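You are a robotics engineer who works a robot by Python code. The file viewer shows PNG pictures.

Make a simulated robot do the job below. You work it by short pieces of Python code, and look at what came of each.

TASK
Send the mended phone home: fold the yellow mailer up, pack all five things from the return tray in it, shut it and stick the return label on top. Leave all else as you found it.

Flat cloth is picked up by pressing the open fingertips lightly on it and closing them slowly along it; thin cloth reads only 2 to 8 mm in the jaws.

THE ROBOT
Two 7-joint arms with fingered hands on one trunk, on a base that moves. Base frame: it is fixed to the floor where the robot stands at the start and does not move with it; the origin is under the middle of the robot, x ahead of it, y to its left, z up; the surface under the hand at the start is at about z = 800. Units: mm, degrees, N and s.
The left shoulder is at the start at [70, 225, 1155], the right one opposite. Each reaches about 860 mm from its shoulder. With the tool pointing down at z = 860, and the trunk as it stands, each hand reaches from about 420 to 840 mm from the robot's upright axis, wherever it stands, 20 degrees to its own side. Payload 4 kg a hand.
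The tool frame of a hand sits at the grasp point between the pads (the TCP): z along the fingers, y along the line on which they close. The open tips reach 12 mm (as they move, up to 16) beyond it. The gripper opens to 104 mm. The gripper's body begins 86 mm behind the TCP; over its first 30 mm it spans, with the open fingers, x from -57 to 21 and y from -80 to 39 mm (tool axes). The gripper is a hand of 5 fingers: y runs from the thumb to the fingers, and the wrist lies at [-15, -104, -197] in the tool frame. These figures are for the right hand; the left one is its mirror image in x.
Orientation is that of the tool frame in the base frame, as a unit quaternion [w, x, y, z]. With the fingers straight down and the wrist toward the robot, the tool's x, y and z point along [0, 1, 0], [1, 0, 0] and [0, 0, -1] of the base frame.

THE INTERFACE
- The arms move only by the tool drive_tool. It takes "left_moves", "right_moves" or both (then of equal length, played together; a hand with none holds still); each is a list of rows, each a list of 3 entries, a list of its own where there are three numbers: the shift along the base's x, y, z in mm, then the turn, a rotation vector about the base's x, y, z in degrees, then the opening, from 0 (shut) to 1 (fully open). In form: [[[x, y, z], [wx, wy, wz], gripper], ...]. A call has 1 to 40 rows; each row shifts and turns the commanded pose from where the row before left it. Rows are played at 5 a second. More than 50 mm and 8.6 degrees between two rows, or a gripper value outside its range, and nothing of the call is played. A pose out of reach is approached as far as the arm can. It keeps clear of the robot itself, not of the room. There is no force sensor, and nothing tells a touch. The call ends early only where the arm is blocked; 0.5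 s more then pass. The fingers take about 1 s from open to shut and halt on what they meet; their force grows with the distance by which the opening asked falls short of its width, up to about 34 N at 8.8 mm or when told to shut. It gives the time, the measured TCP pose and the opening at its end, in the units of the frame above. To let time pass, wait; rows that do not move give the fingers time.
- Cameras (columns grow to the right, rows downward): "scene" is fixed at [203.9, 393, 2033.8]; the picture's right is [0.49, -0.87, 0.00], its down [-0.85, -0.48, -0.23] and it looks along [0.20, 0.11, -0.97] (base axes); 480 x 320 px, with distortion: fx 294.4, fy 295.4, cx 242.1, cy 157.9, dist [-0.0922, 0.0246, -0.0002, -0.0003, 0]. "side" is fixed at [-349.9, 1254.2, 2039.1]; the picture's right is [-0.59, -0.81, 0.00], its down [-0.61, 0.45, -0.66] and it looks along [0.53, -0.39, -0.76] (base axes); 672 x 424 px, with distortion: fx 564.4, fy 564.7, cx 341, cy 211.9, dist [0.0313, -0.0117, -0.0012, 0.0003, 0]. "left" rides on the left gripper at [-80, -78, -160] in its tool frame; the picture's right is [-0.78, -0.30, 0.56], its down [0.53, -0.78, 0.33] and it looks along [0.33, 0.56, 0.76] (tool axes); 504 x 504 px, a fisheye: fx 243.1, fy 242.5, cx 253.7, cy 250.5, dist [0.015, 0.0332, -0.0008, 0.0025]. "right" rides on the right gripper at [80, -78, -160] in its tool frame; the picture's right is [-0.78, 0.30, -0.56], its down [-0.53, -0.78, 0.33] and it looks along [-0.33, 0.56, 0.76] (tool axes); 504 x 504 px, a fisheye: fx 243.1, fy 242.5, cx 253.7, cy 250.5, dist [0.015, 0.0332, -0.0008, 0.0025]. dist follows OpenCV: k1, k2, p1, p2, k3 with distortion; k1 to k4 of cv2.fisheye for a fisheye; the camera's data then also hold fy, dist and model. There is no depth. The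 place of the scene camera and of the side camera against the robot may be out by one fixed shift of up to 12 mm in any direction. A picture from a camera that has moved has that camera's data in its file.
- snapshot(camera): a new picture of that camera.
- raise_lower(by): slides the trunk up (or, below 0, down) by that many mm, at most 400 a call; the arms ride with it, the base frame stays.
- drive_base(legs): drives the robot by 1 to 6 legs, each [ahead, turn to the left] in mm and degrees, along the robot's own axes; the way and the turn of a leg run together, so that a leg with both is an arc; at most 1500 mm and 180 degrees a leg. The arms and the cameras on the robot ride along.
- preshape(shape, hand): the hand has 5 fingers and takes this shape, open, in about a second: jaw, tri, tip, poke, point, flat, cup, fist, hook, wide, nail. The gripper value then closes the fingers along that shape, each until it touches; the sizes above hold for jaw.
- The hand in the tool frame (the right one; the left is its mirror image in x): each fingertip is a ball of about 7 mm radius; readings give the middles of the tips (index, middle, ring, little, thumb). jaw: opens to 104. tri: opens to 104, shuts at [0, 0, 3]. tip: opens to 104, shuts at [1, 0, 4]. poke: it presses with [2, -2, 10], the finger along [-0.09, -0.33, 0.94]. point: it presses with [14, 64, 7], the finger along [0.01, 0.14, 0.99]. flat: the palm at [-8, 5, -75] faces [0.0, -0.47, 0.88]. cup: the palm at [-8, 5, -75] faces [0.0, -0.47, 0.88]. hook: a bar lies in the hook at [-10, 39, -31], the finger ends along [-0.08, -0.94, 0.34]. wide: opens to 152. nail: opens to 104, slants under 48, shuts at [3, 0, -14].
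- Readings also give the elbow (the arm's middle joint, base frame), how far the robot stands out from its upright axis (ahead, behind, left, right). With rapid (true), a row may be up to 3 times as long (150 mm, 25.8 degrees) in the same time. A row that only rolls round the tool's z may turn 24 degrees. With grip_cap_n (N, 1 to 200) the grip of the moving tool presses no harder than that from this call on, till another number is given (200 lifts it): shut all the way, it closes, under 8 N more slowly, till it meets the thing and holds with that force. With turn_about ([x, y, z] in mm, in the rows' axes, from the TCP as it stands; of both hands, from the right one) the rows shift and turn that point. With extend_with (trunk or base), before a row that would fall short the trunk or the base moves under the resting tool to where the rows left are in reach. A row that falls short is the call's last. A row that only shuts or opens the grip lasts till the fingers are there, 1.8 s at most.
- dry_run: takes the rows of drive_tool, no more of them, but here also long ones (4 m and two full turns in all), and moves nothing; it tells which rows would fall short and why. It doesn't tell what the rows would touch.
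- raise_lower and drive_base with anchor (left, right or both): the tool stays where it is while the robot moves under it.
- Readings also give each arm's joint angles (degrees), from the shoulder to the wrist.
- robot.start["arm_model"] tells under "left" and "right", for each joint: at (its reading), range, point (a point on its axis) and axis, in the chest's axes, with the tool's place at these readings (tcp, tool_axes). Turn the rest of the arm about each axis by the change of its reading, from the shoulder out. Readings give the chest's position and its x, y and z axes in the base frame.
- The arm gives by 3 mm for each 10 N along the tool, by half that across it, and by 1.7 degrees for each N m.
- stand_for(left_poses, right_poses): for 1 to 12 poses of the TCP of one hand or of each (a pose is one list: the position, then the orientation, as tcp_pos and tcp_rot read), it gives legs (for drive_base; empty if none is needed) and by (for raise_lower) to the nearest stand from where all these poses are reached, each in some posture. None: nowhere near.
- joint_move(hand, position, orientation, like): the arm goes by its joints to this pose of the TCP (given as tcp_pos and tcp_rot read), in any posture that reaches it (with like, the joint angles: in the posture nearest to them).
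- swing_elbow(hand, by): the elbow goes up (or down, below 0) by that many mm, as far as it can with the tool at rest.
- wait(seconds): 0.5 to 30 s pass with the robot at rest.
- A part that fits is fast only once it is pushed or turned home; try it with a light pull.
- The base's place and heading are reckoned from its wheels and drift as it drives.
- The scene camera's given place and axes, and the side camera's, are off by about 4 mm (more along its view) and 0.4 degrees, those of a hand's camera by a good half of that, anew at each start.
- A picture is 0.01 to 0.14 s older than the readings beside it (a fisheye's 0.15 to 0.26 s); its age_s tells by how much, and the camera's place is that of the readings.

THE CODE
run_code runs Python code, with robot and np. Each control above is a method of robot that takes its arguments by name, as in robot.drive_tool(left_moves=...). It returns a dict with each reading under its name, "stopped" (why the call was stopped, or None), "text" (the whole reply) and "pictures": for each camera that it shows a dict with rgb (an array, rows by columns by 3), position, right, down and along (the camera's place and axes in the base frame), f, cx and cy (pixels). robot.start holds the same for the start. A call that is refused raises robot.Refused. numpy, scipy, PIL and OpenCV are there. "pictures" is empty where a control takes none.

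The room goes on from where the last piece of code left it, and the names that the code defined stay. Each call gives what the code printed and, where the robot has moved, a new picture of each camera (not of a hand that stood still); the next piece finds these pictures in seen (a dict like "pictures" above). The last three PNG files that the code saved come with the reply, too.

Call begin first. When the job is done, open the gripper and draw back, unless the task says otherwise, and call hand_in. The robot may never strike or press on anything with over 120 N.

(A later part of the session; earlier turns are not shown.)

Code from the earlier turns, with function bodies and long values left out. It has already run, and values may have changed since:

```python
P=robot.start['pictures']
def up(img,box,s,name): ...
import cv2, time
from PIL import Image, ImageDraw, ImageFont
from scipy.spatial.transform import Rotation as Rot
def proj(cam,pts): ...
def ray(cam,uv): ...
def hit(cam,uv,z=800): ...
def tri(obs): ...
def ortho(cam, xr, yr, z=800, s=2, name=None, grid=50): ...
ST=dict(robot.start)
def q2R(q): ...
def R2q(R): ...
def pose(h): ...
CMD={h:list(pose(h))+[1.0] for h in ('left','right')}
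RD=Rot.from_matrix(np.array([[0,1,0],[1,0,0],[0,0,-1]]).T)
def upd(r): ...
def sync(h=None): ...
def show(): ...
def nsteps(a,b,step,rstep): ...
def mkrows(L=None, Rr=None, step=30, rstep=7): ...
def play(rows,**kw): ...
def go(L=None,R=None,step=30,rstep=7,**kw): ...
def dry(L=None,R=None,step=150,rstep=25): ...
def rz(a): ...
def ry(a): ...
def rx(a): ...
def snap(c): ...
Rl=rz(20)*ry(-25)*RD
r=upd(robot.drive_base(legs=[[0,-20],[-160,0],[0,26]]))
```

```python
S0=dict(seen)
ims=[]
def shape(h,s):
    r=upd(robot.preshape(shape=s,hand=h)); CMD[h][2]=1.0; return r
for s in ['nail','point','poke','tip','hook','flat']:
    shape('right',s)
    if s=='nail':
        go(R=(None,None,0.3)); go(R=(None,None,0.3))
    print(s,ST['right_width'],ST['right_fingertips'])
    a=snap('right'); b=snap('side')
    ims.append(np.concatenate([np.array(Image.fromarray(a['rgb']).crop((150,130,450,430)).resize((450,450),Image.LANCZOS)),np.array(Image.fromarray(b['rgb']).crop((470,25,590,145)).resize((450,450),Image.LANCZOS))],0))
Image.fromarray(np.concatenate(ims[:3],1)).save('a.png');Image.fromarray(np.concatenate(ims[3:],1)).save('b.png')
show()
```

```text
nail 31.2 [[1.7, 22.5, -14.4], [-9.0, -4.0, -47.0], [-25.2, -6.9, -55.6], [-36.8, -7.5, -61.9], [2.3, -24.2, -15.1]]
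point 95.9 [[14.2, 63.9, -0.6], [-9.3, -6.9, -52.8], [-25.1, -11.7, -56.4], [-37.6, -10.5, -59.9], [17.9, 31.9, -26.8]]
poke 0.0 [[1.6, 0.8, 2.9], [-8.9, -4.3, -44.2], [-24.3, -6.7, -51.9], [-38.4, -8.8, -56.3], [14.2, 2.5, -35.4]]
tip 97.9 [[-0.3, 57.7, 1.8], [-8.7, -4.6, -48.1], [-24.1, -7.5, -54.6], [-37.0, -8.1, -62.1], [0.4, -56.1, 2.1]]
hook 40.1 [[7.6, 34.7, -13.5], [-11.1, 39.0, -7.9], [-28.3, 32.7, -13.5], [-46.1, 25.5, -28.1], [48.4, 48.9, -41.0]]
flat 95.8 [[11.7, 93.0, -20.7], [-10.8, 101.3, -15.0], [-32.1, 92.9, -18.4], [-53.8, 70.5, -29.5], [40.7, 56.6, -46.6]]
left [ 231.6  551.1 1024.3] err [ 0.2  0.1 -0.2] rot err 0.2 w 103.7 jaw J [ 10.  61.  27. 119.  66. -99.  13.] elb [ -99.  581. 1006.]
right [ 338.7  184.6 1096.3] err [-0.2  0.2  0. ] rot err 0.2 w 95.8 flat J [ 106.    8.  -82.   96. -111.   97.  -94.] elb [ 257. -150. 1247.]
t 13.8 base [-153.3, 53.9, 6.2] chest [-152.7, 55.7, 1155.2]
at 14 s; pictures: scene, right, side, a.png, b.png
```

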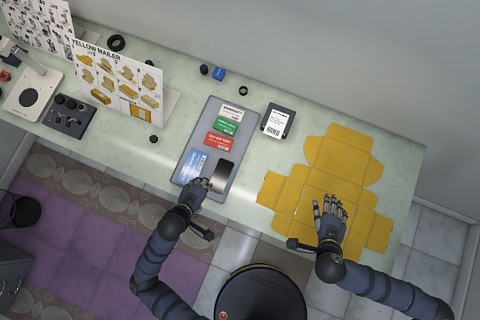

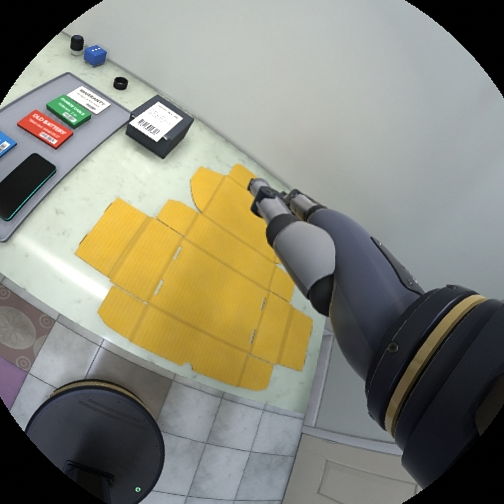

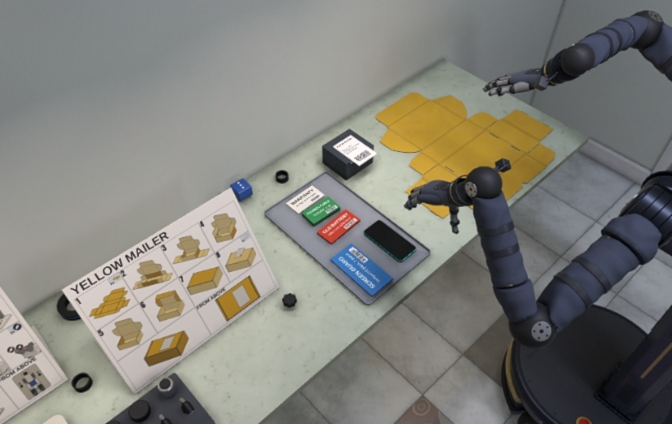

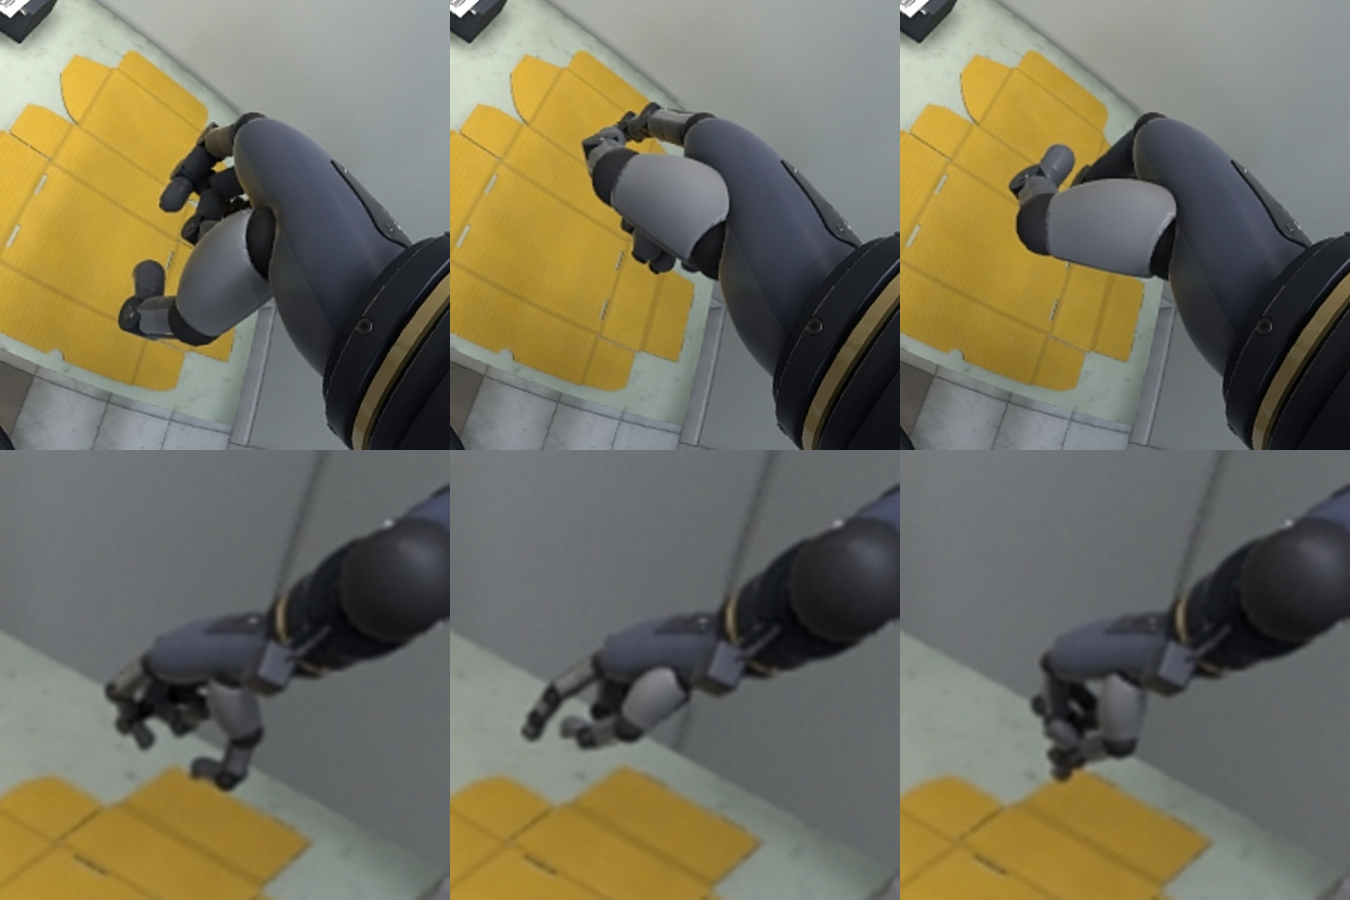

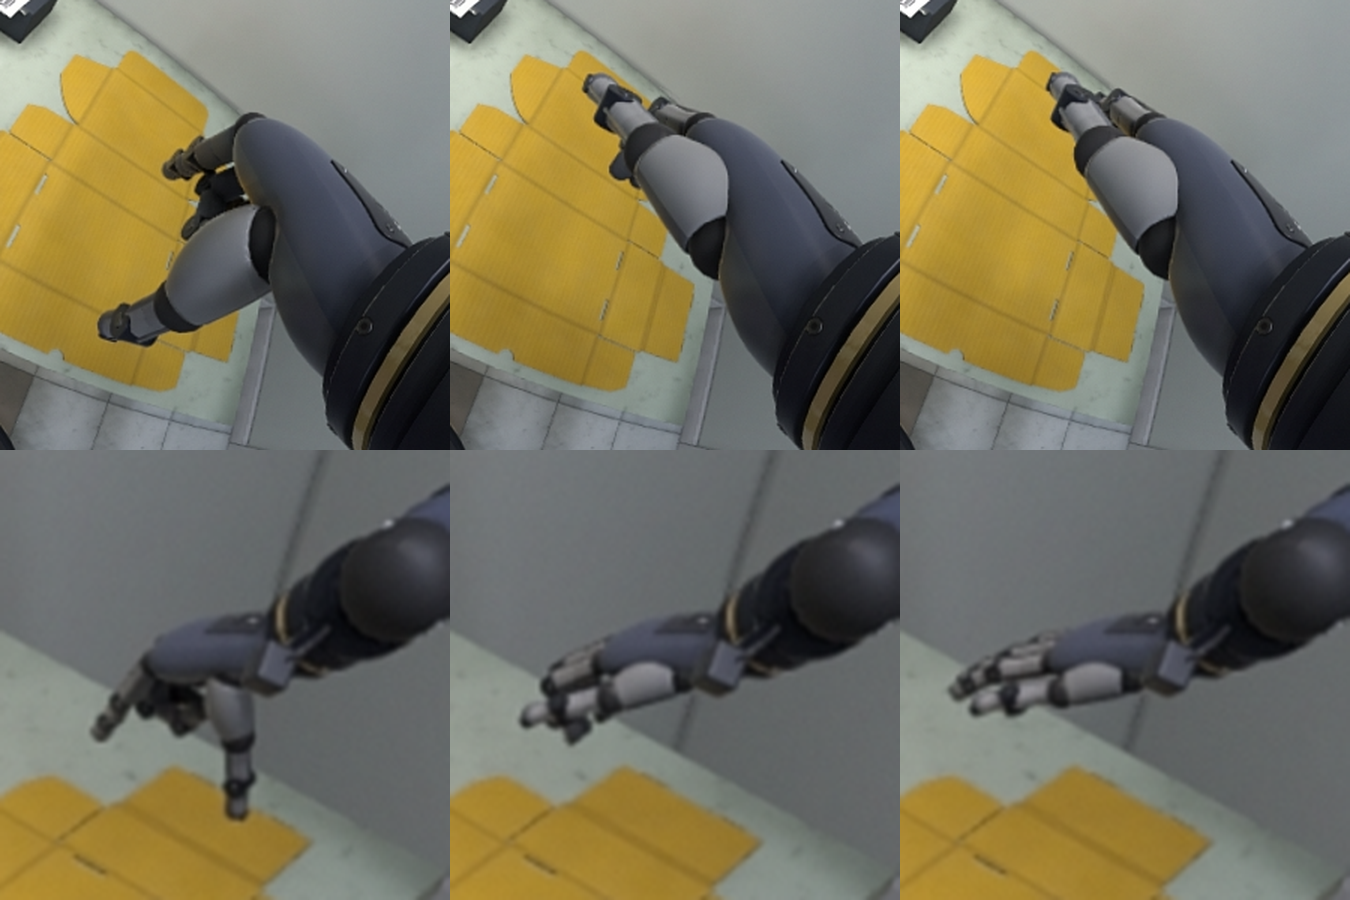

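```python
from scipy.optimize import least_squares
AM=robot.start['arm_model']
def fk(h,q,full=False):
    m=AM[h]; R=Rot.identity(); t=np.zeros(3); pts=[]
    for i in range(7):
        a=np.array(m['axis'][i]);p=np.array(m['point'][i])
        pts.append(R.apply(p)+t)
        Ri=Rot.from_rotvec(np.radians(q[i]-m['at'][i])*a/np.linalg.norm(a))
        ti=p-Ri.apply(p)
        t=R.apply(ti)+t; R=R*Ri
    C=Rot.from_matrix(np.array(ST['chest axes']).T); c=np.array(ST['chest position'])
    P_=C.apply(R.apply(m['tcp'])+t)+c; R_=C*R*Rot.from_matrix(np.array(m['tool_axes']).T)
    if full: return P_,R_,C.apply(np.array(pts))+c
    return P_,R_
for h in ('left','right'):
    p,R,pts=fk(h,ST[h+'_joint angles'],True); print(p,ST[h+'_tcp_pos'],pts[3],ST[h+'_elbow'])
    print(R.inv().apply(pts[4:]-p))
# work frame
WO=np.array([447.,120.,800.]); WA=6.0
def W(u,v,z): return WO+rz(WA).apply([u,v,z])
def Wi(p): return rz(-WA).apply(np.array(p,float)-WO)
def O(yaw=0,pitch=0,roll=0):
    # yaw about vertical; pitch>0 swings fingers forward (toward tool y); roll>0 swings fingertips to the hand's left
    return rz(WA+yaw)*ry(-pitch)*rx(roll)*RD
def ik(h,p,R,q0=None,n=12):
    rng=np.array(AM[h]['range']); sols=[]
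    rs=np.random.RandomState(0)
    for k in range(n):
        q=np.array(q0,float) if (q0 is not None and k==0) else rs.uniform(rng[:,0]*.7,rng[:,1]*.7)
        q=np.clip(q,rng[:,0]+1,rng[:,1]-1)
        def f(q):
            P_,R_=fk(h,q); mid=rng.mean(1); hw=(rng[:,1]-rng[:,0])/2
            return np.r_[P_-p,200*(R_*R.inv()).as_rotvec(),1.5*((q-mid)/hw)**3]
        s=least_squares(f,q,bounds=(rng[:,0],rng[:,1]),max_nfev=60)
        e=np.linalg.norm(s.fun[:6])
        if e<2: sols.append((np.min(np.minimum(s.x-rng[:,0],rng[:,1]-s.x)),s.x))
    out=[]
    for m,x in sorted(sols,key=lambda a:-a[0]):
        if all(np.abs(x-y).max()>15 for _,y in out): out.append((m,x))
    return out
for h,p,R in [('left',W(0,60,10),O(-45,10)),('left',W(0,60,10),O(-90,10)),('right',W(0,-60,10),O(45,10)),('right',W(0,-60,10),O(90,10)),('right',W(-150,-30,10),O(0,60))]:
    print(h)
    for m,x in ik(h,p,R,ST[h+'_joint angles'],8): print('  ',round(m),x.round(0),fk(h,x,True)[2][3])
```

```text
[ 231.5  550.9 1024.6] [231.6, 551.1, 1024.3] [ -96.5  582.  1006.8] [-98.8, 581.1, 1006.2]
[[  61.9 -246.6  -48.9]
 [  15.  -104.5 -197.2]
 [  15.   -71.4 -153.3]]
[ 340.3  183.2 1096.7] [338.7, 184.6, 1096.3] [ 258.6 -149.5 1247.1] [256.9, -150.1, 1246.9]
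[[-223.9  -99.9 -169.4]
 [ -15.1 -104.4 -197.2]
 [ -15.1  -71.3 -153.3]]
left
   54 [ 52.  33. -64.  90.  55. -45.   5.] [103.6 474.8 984.1]
   49 [ 41.  26. -46.  90.  49. -55.  -5.] [ 84.2 440.4 934.2]
   37 [ 31.  14. -26.  90.  40. -67. -18.] [ 65.4 374.6 887.7]
   13 [  30.   11.  -22.   90. -142.   69.  159.] [ 62.8 359.6 881.6]
left
   49 [ 68.  26. -80.  60. -62.  59. 107.] [ 162.4  441.4 1043.7]
   44 [ 57.  21. -56.  60.  97. -70. -69.] [148.5 420.7 994.9]
   32 [ 48.  13. -31.  60.  75. -83. -70.] [138.  375.8 952.9]
right
   50 [ 41.  27. -47.  90.  49. -55.  -4.] [ 162.9 -273.7  937.5]
   37 [ 31.  14. -27.  90.  40. -66. -17.] [ 129.7 -213.9  888.9]
   29 [  85.   34. -113.   90. -124.   20. -143.] [ 240.1 -298.1 1122.2]
   13 [  29.   10.  -21.   90. -143.   70.  159.] [ 120.5 -191.2  879.1]
right
   49 [ 68.  26. -80.  60. -62.  59. 107.] [ 237.4 -256.2 1043.7]
   45 [ 57.  22. -56.  60.  97. -70. -69.] [ 219.1 -238.7  994. ]
   30 [ 47.  11. -27.  60.  71. -85. -70.] [ 196.  -187.4  946.2]
   0 [  97.   14. -147.   60. -163.  -46. -110.] [ 269.4 -194.1 1177.7]
right
   37 [ -5.  16. -54. 107.  87.  56. -86.] [ -66.9 -236.7  833.5]
   37 [  3.  20. -63. 107. -87. -65.  94.] [ -25.1 -255.   840.1]
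   35 [-10.  12. -47. 107. -98. -49.  95.] [ -98.7 -217.   831.8]
at 14 s; pictures: none, as the robot has not moved
```

```python
def jm(h,p,R,like=None):
    kw=dict(hand=h,position=[float(x) for x in p],orientation=R2q(R))
    if like is not None: kw['like']=[float(x) for x in like]
    r=upd(robot.joint_move(**kw)); CMD[h][0]=np.array(p,float); CMD[h][1]=R
    if r['stopped']: sync(h)
    return r
shape('right','tip'); shape('left','tip')
jm('right',W(0,-170,200),O(50,0),[55,40,-65,85,55,-55,0])
jm('left',W(0,170,200),O(-50,0),[55,40,-65,85,55,-55,0])
show()
```

```text
left [430.3 289.4 999.1] err [ 1.1  0.3 -0.9] rot err 0.2 w 103.9 tip J [ 67.  39. -47.  90.  77. -80. -10.] elb [ 115.  509. 1063.]
right [465.  -49.7 999.6] err [ 0.2 -0.6 -0.4] rot err 0.1 w 95.1 tip J [ 68.  40. -48.  90.  77. -79.  -9.] elb [ 207. -330. 1069.]
t 23.7 base [-153.3, 53.9, 6.2] chest [-152.6, 55.6, 1155.6]
at 24 s; pictures: scene, right, left, side
```

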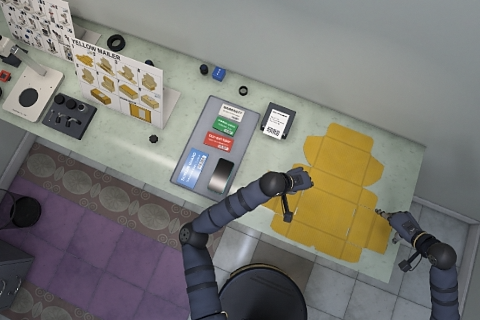

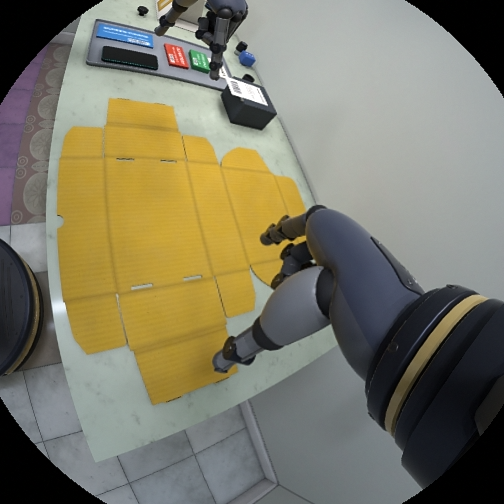

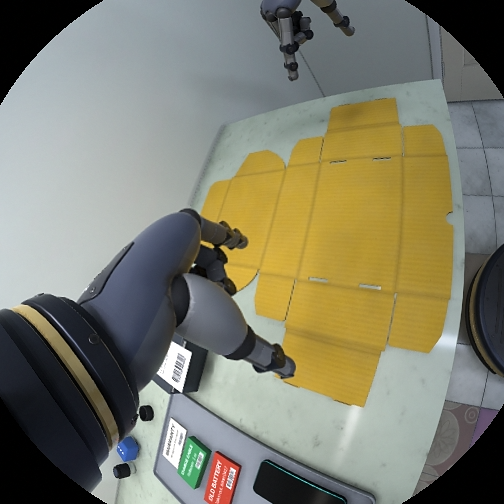

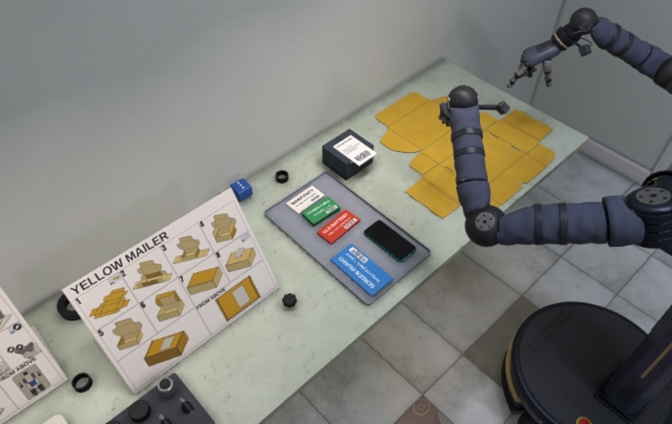

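```python
S1=dict(seen)
def orthoW(cam,ur,vr,z=2,s=2,name=None,grid=50):
    H=int((ur[1]-ur[0])*s);Wd=int((vr[1]-vr[0])*s)
    us=ur[1]-(np.arange(H)+.5)/s; vs=vr[1]-(np.arange(Wd)+.5)/s
    G=np.stack([us[:,None]+0*vs[None],0*us[:,None]+vs[None],np.full((H,Wd),float(z))],-1)
    G=rz(WA).apply(G.reshape(-1,3)).reshape(H,Wd,3)+WO
    uv=proj(cam,G).astype(np.float32)
    im=cv2.remap(cam['rgb'],uv[...,0],uv[...,1],cv2.INTER_CUBIC)
    if grid:
        im=np.ascontiguousarray(im)
        for x in range(int(np.ceil(ur[0]/grid))*grid,int(ur[1])+1,grid):
            r=int((ur[1]-x)*s); cv2.putText(im,str(x),(2,r+4),0,0.45,(255,0,0),1)
            for y in range(int(np.ceil(vr[0]/grid))*grid,int(vr[1])+1,grid):
                c=int((vr[1]-y)*s); cv2.drawMarker(im,(c,r),(255,0,0),cv2.MARKER_CROSS,7,1)
        for y in range(int(np.ceil(vr[0]/grid))*grid,int(vr[1])+1,grid):
            c=int((vr[1]-y)*s); cv2.putText(im,str(y),(c-12,12),0,0.45,(255,0,0),1)
    if name: Image.fromarray(im).save(name)
    return im
orthoW(S1['left'],(-200,400),(-360,320),2,2,'a.png')
orthoW(S1['right'],(-200,400),(-360,320),2,2,'b.png')
```

```text
at 24 s; pictures: a.png, b.png
```

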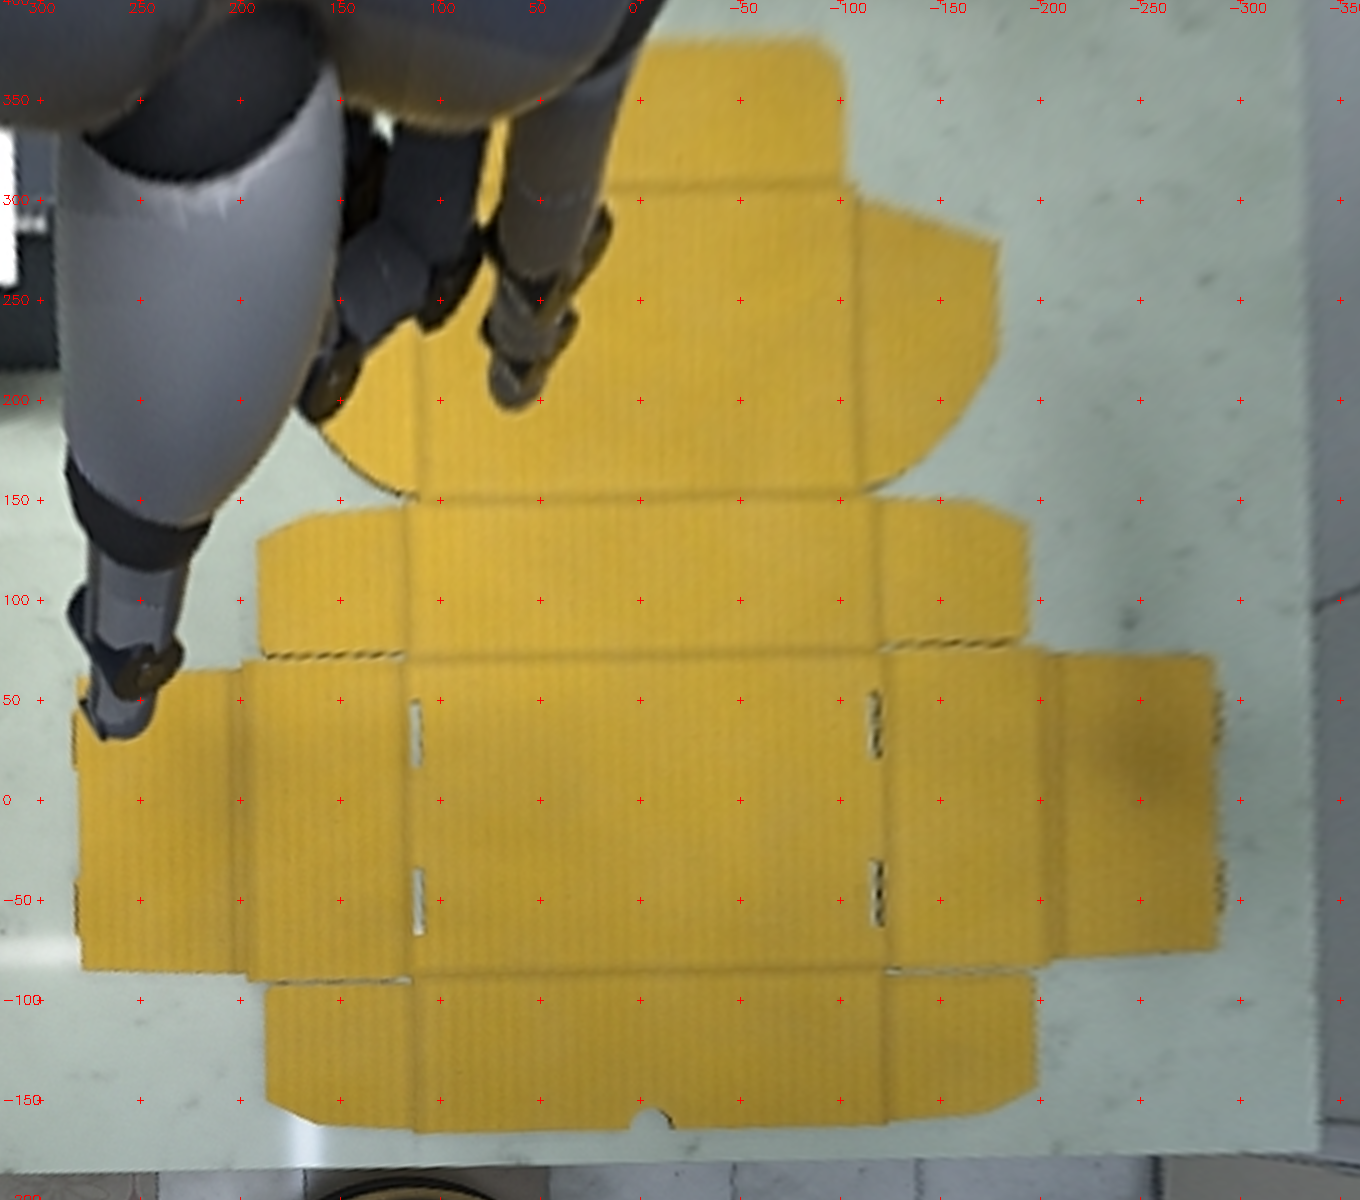

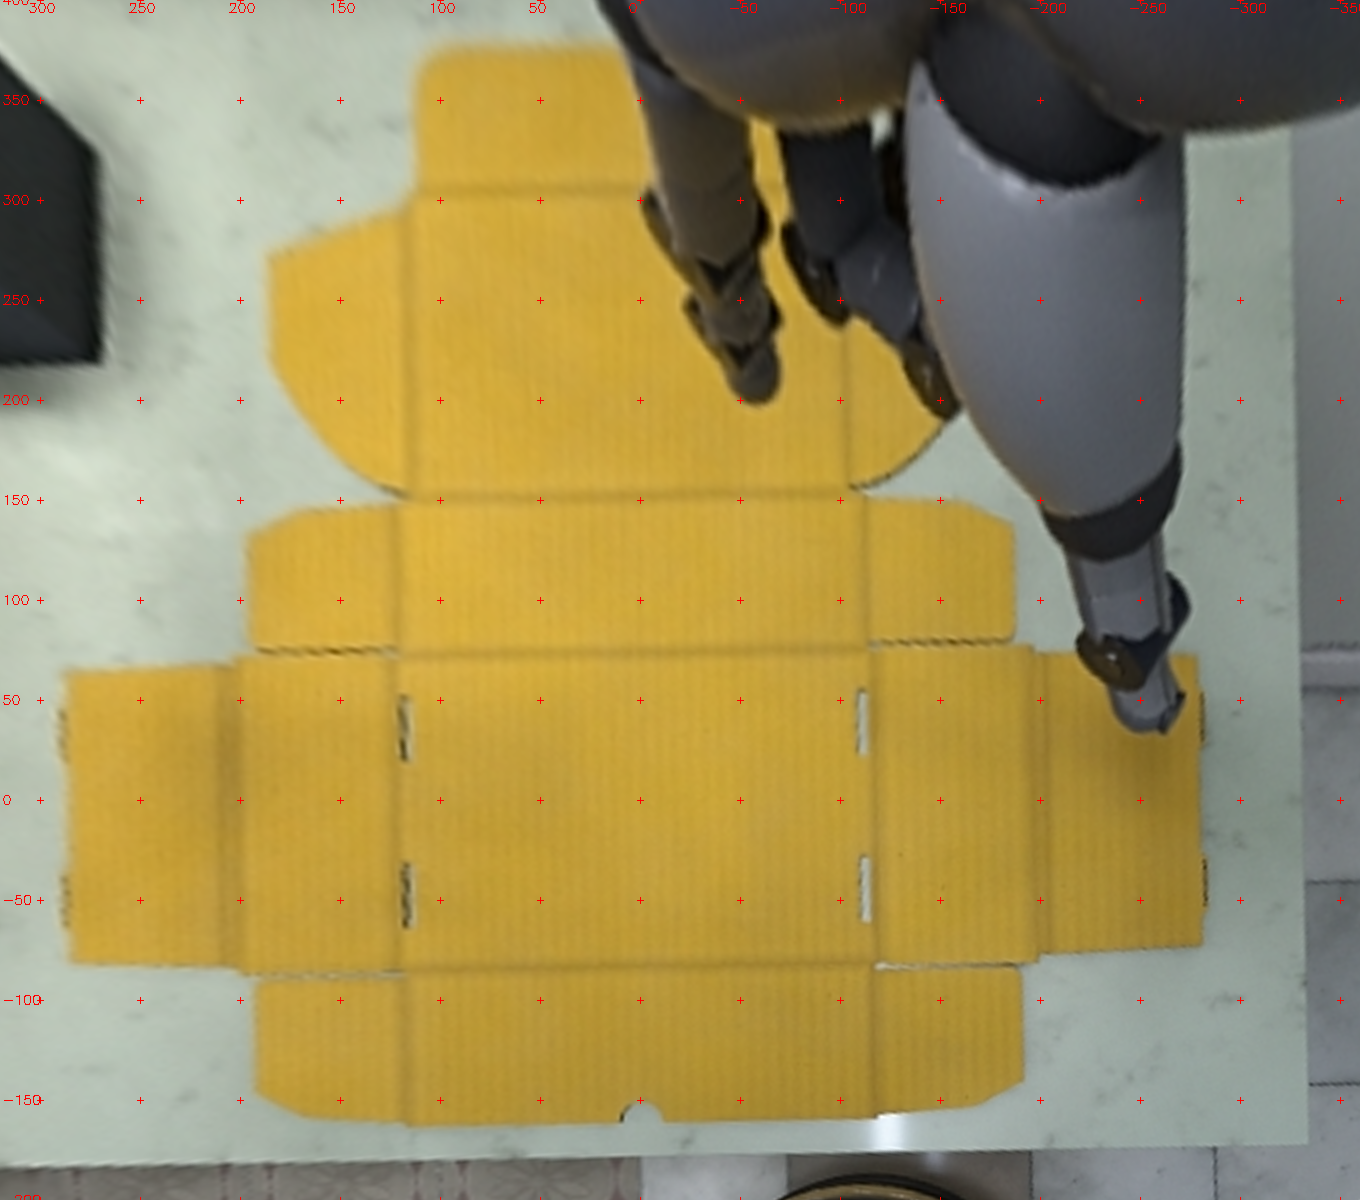

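```python
def tips(h):
    p,R=pose(h); return np.array([Wi(p+R.apply(t)) for t in ST[h+'_fingertips']])
def probe(h,d,n,stop=1.5,verbose=True):
    d=np.array(d,float); dn=d/np.linalg.norm(d); e0=None
    for i in range(n):
        p=CMD[h][0]+rz(WA).apply(d)
        go(**{('L' if h=='left' else 'R'):(p,)})
        e=rz(-WA).apply(pose(h)[0]-CMD[h][0]); t=tips(h)
        if verbose: print(Wi(CMD[h][0]),'err',e,'idx',t[0],'th',t[4],'rot %.1f'%np.degrees((pose(h)[1]*CMD[h][1].inv()).magnitude()))
        if e0 is None: e0=e
        if -(e-e0)@dn>stop: break
go(R=(W(0,-260,200),))
go(L=[(W(-5,20,60),O(-60,0)),(W(-5,20,26),)])
probe('left',[0,0,-1.5],14,2.0)
```

```text
[-5.  20.  24.5] err [0.8 0.9 0.7] idx [ 23.6 -30.   22.7] th [-34.3  73.   23.1] rot 0.2
[-5. 20. 23.] err [-1.1 -0.3  0.2] idx [ 21.8 -31.1  20.7] th [-36.2  71.9  21.1] rot 0.2
[-5.  20.  21.5] err [ 0.7 -0.4  0.9] idx [ 23.6 -31.3  19.9] th [-34.4  71.7  20.3] rot 0.2
[-5. 20. 20.] err [-0.1  0.2  0.9] idx [ 22.7 -30.6  18.4] th [-35.2  72.4  18.8] rot 0.2
[-5.  20.  18.5] err [0.1 0.8 0.3] idx [ 22.9 -30.   16.3] th [-35.   73.   16.7] rot 0.2
[-5. 20. 17.] err [-0.1 -0.5 -0.1] idx [ 22.8 -31.3  14.4] th [-35.2  71.7  14.8] rot 0.2
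[-5.  20.  15.5] err [ 1.6 -0.  -0.5] idx [ 24.4 -30.9  12.5] th [-33.5  72.1  12.9] rot 0.2
[-5. 20. 14.] err [-1.7  0.3  1.6] idx [ 21.1 -30.6  13.1] th [-36.8  72.5  13.5] rot 0.2
[-5.  20.  12.5] err [-0.3 -0.3 -1. ] idx [ 22.6 -31.2   9. ] th [-35.4  71.8   9.4] rot 0.2
[-5. 20. 11.] err [-0.  -1.   0.1] idx [ 24.5 -32.    8.3] th [-34.8  70.9   9.9] rot 0.2
[-5.  20.   9.5] err [-0.9 -1.1  1.8] idx [ 23.7 -32.1   8.5] th [-35.7  70.8  10.1] rot 0.2
[-5. 20.  8.] err [-1.3 -1.1  2.9] idx [ 23.3 -32.2   8.1] th [-36.1  70.7   9.7] rot 0.1
at 36 s; pictures: scene, right, left, side
```

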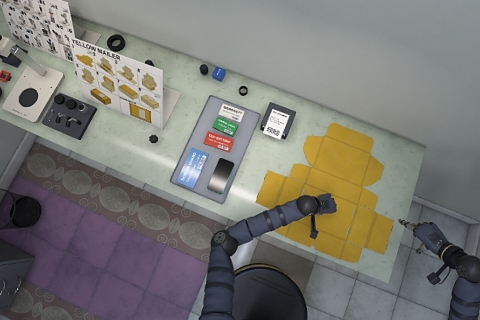

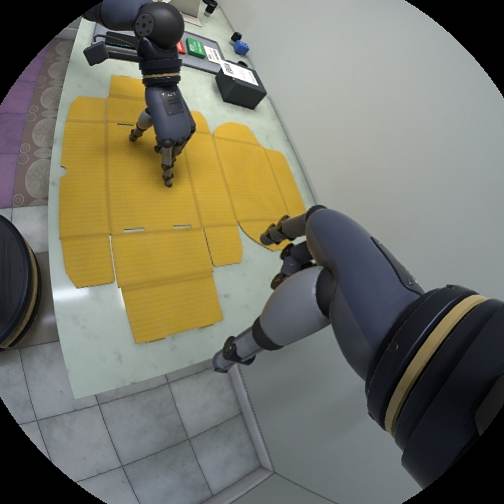

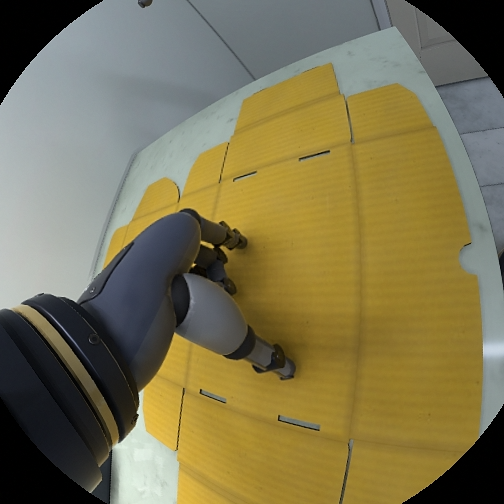

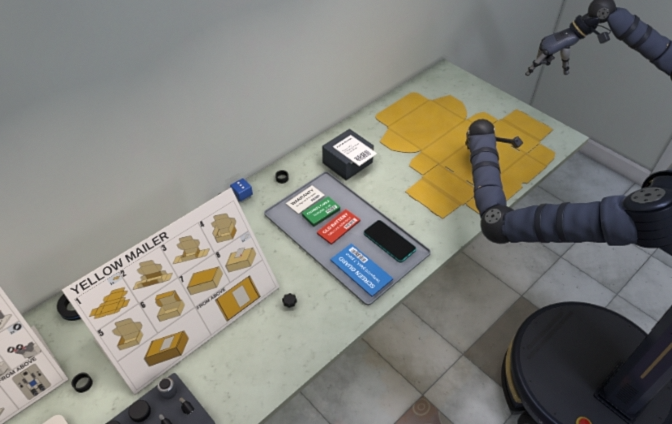

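```python
S2=dict(seen)
orthoW(S2['left'],(-200,120),(-320,220),2,2.5,'a.png')
orthoW(S2['right'],(-200,400),(-360,320),2,2,'b.png')
```

```text
at 36 s; pictures: a.png, b.png
```

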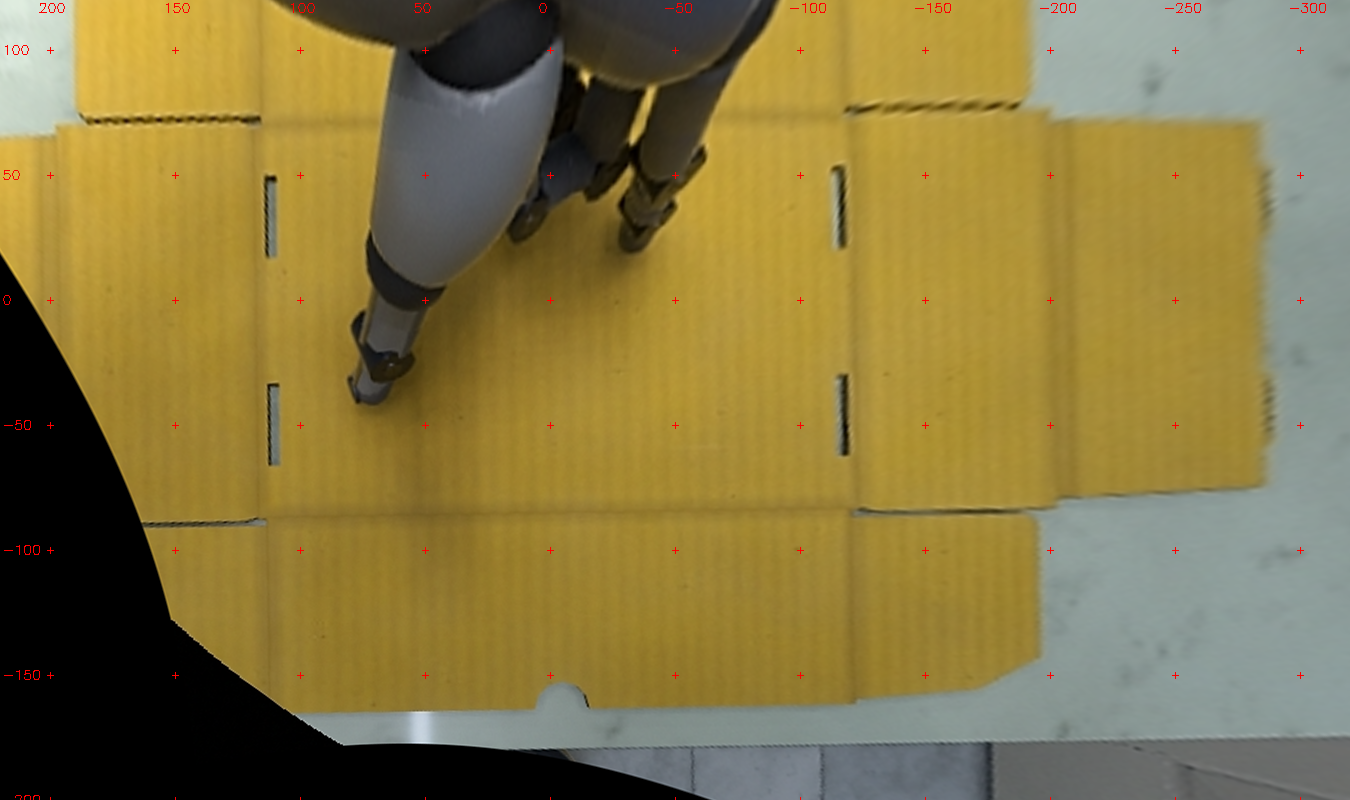

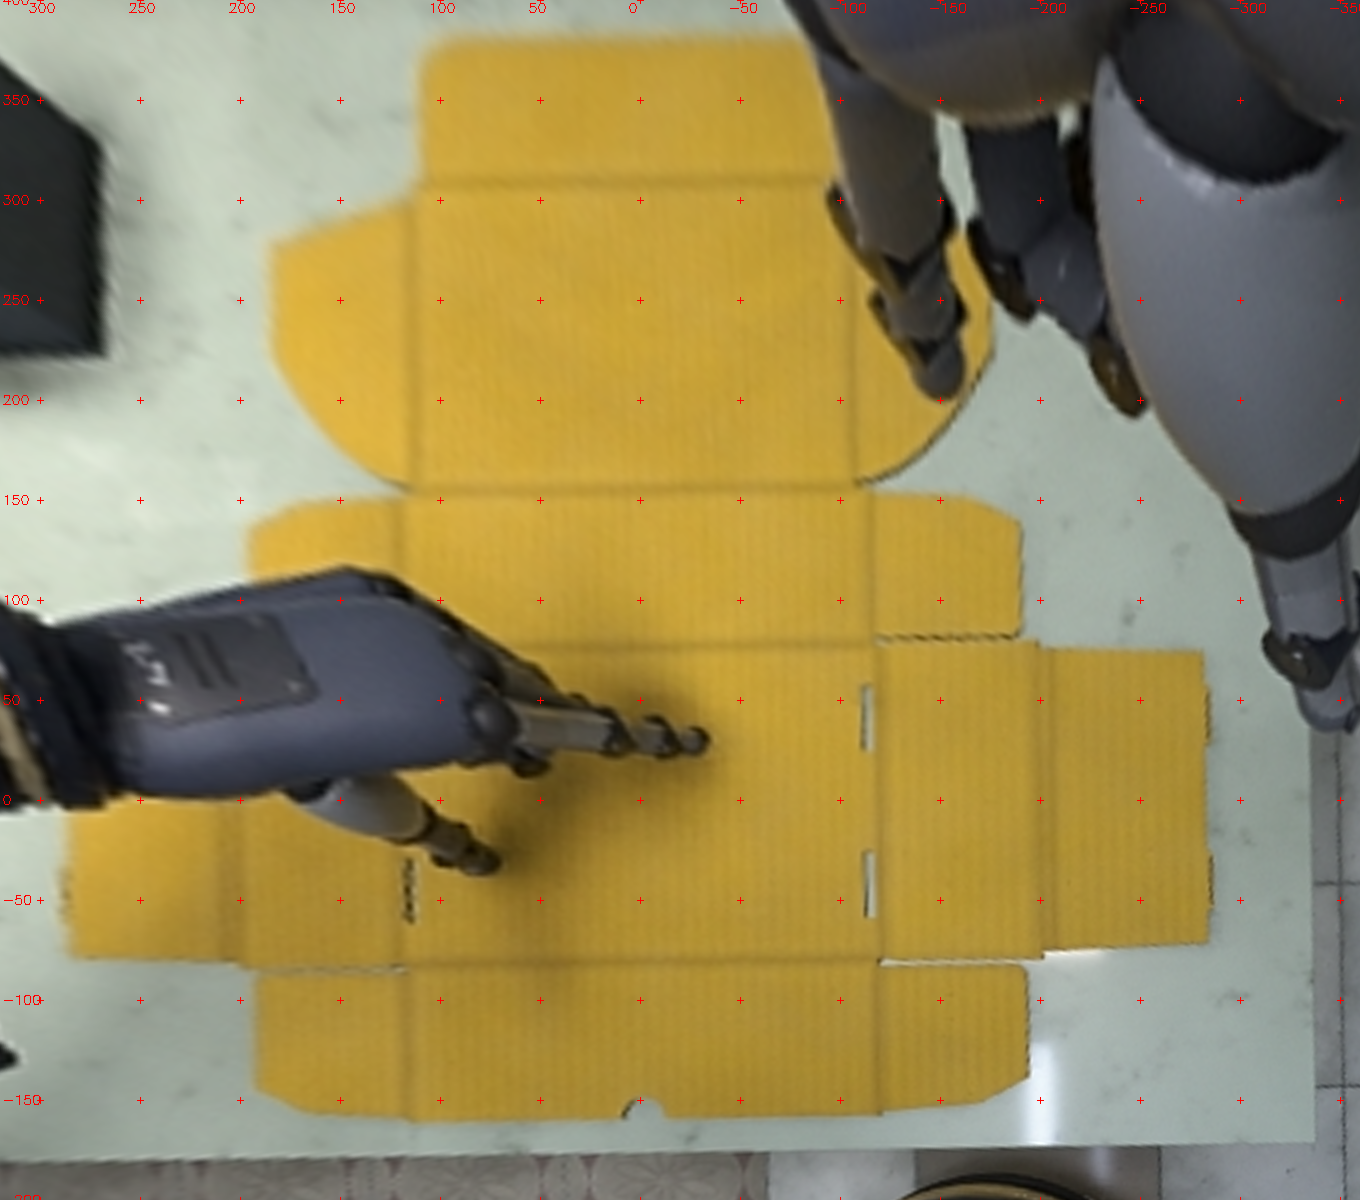

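```python
WO=W(-5,-1.5,0); WA=6.8
def at(pt,p,R): return W(*p)-R.apply(pt)
shape('right','nail')
go(R=[(None,None,0.38)]); go(R=[(None,None,0.38)])
print(ST['right_width'],ST['right_fingertips'])
TH=np.array(ST['right_fingertips'][4])
Rr=O(80,8)
go(R=[(at(TH,(0,-303,60),Rr),Rr),(at(TH,(0,-303,16),Rr),Rr)])
show()
probe('right',[0,0,-1.5],10,2.0)
```

```text
39.2 [[0.5, 27.1, -13.6], [-8.8, -4.0, -46.8], [-24.9, -6.8, -56.3], [-37.5, -7.3, -62.3], [0.9, -27.0, -15.0]]
left [440.9 136.5 811.8] err [ 1.  -2.9  3.8] rot err 0.8 w 91.7 tip J [ 54.  21. -59.  78.  64. -61. -17.] elb [139. 414. 981.]
right [ 480.5 -154.3  804.9] err [-0.1 -0.1 -0. ] rot err 0.4 w 39.1 nail J [ 52.  37. -40.  54.  97. -80. -80.] elb [ 182. -320. 1000.]
t 42.8 base [-153.3, 53.9, 6.2] chest [-154.4, 55.6, 1154.8]
[   5.9 -274.8    3.4] err [ 0.1 -0.8  0.5] idx [  10.1 -250.9   21.2] th [   0.  -303.7   15. ] rot 0.4
[   5.9 -274.8    1.9] err [-0.8 -0.2 -0. ] idx [   9.2 -250.3   19.2] th [  -0.9 -303.1   13. ] rot 0.4
[   5.9 -274.8    0.4] err [ 0.1  0.6 -0.8] idx [  10.1 -249.5   16.9] th [  -0.  -302.3   10.7] rot 0.4
[   5.9 -274.8   -1.1] err [-1.9 -0.1 -0.3] idx [   8.1 -250.3   15.9] th [  -2.  -303.1    9.7] rot 0.4
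[   5.9 -274.8   -2.6] err [-1.8 -0.4  1.5] idx [   8.1 -250.6   16.2] th [  -2.  -303.4   10. ] rot 0.4
[   5.9 -274.8   -4.1] err [ 0.2 -0.8  0.1] idx [  10.2 -250.9   13.2] th [  -0.7 -303.3    7.5] rot 0.4
[   5.9 -274.8   -5.6] err [ 0.6 -0.7  1.4] idx [  10.5 -250.8   13. ] th [  -0.5 -303.5    7.7] rot 0.5
[   5.9 -274.8   -7.1] err [0.9 1.2 4.3] idx [  10.7 -248.9   14.4] th [  -0.2 -303.4    9.8] rot 0.4
at 49 s; pictures: scene, right, left, side
```

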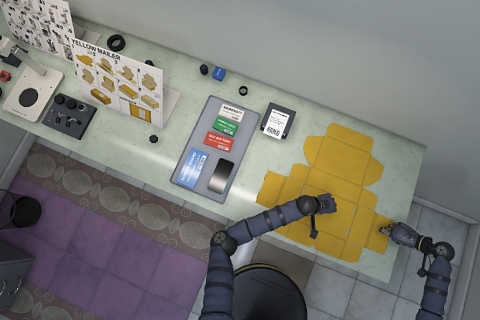

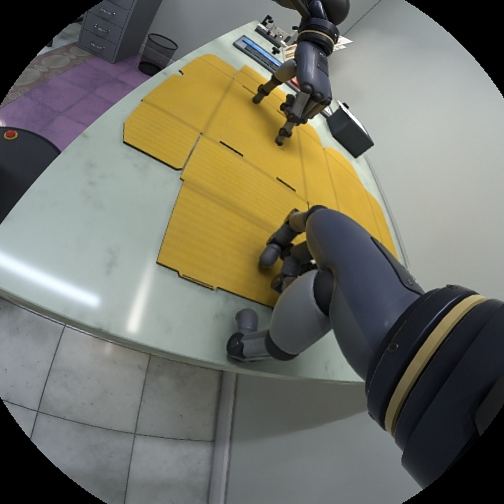

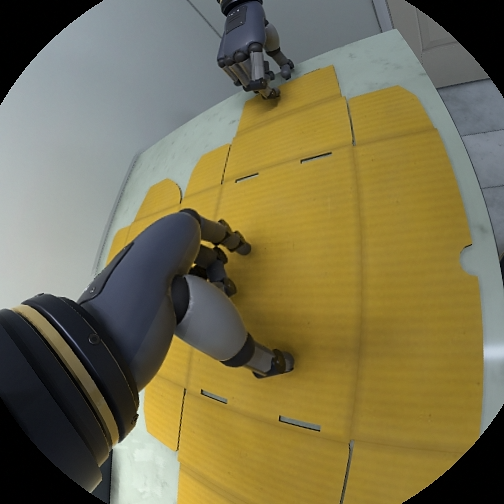

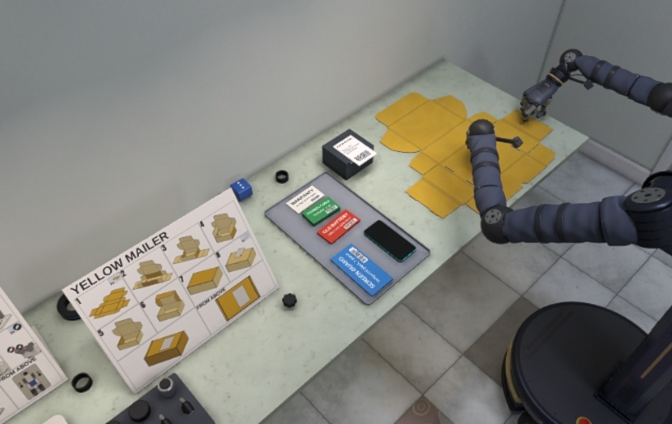

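```python
print(ST['left_fingertips'],tips('left'))
def rel(h,d): return CMD[h][0]+rz(WA).apply(d)
go(R=(rel('right',[0,0,2]),))
ims=[]
for i in range(4):
    go(R=(rel('right',[0,7,0]),),step=3.5)
    print(Wi(CMD['right'][0]),rz(-WA).apply(pose('right')[0]-CMD['right'][0]),tips('right')[[0,4]].ravel(),ST['right_width'])
    ims.append(np.array(Image.fromarray(snap('right')['rgb']).crop((140,210,320,390)).resize((540,540),Image.LANCZOS)))
Image.fromarray(np.concatenate([np.concatenate(ims[:2],1),np.concatenate(ims[2:],1)],0)).save('a.png')
```

```text
[[-1.1, 50.5, 4.1], [8.7, -3.6, -46.6], [24.2, -7.1, -54.3], [36.5, -8.0, -61.7], [-1.1, -56.5, 0.4]] [[ 23.7 -25.1   7.8]
 [  5.6  27.5  57.9]
 [ 17.4  38.2  65.5]
 [ 27.7  45.1  72.9]
 [-28.4  68.5  10.2]]
[   5.9 -267.8   -5.1] [ 0.2 -1.4  1.3] [  10.1 -244.5   13.3   -4.8 -298.     7.4] 41.5
[   5.9 -260.8   -5.1] [ 0.3 -2.3  1.4] [  10.1 -238.4   13.5   -3.4 -291.6    7.7] 40.5
[   5.9 -253.8   -5.1] [-0.8 -4.   3.4] [   9.1 -233.    15.4   -2.4 -287.7    8.2] 41.1
[   5.9 -246.8   -5.1] [ 0.9 -3.5  1.9] [  10.7 -225.5   13.9   -1.  -279.     7.4] 41.1
at 56 s; pictures: scene, right, left, side, a.png
```

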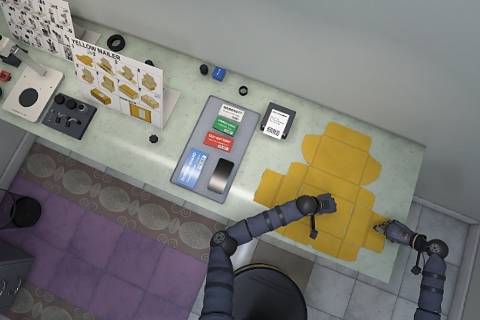

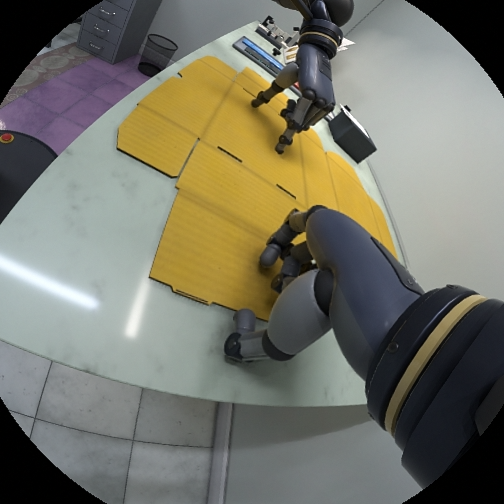

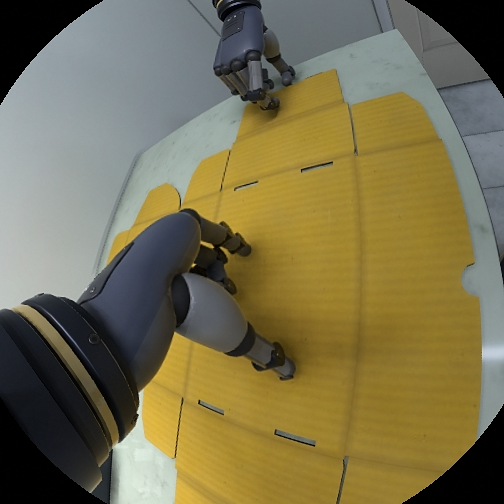

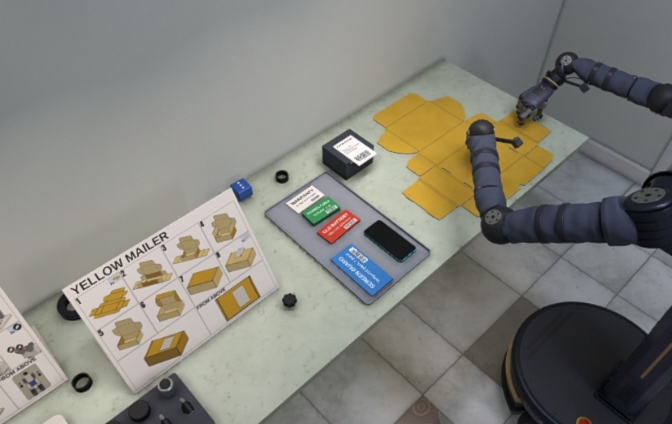

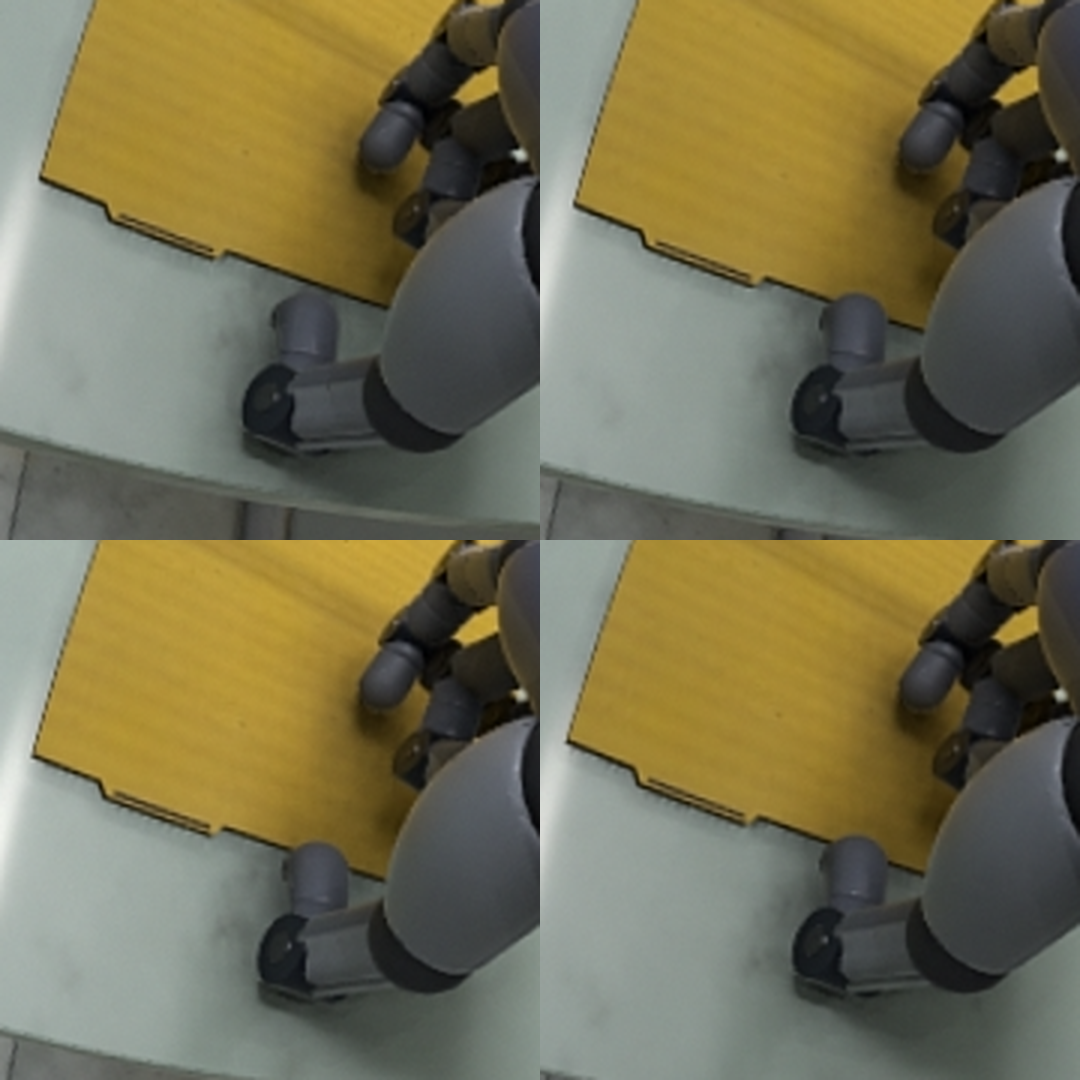

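```python
go(L=(rel('left',[0,0,30]),),R=(rel('right',[0,-10,30]),),step=15)
# right hand up in the middle, left camera beside it
Rr=O(60,0)
go(L=(W(-30,200,200),),R=(W(0,-200,200),Rr))
camL=np.array([-80,-78,-160.])
Rl=O(-40,25)
pc=W(0,0,0)
# where would the left camera be?
pl=W(40,150,170)
cp=pl+Rl.apply(camL); print(Wi(cp), rz(-WA).apply(Rl.apply([.33,.56,.76])))
dry(L=(pl,Rl))
```

```text
[-117.4  177.6  282. ] [ 0.8 -0.3 -0.5]
every row is in reach
left fingertips at the last pose, as now bent (base frame): [[508.0, 243.0, 991.0], [449.0, 292.0, 1011.0], [453.0, 309.0, 1017.0], [456.0, 321.0, 1022.0], [420.0, 300.0, 943.0]]
at 61 s; pictures: scene, right, left, side
```

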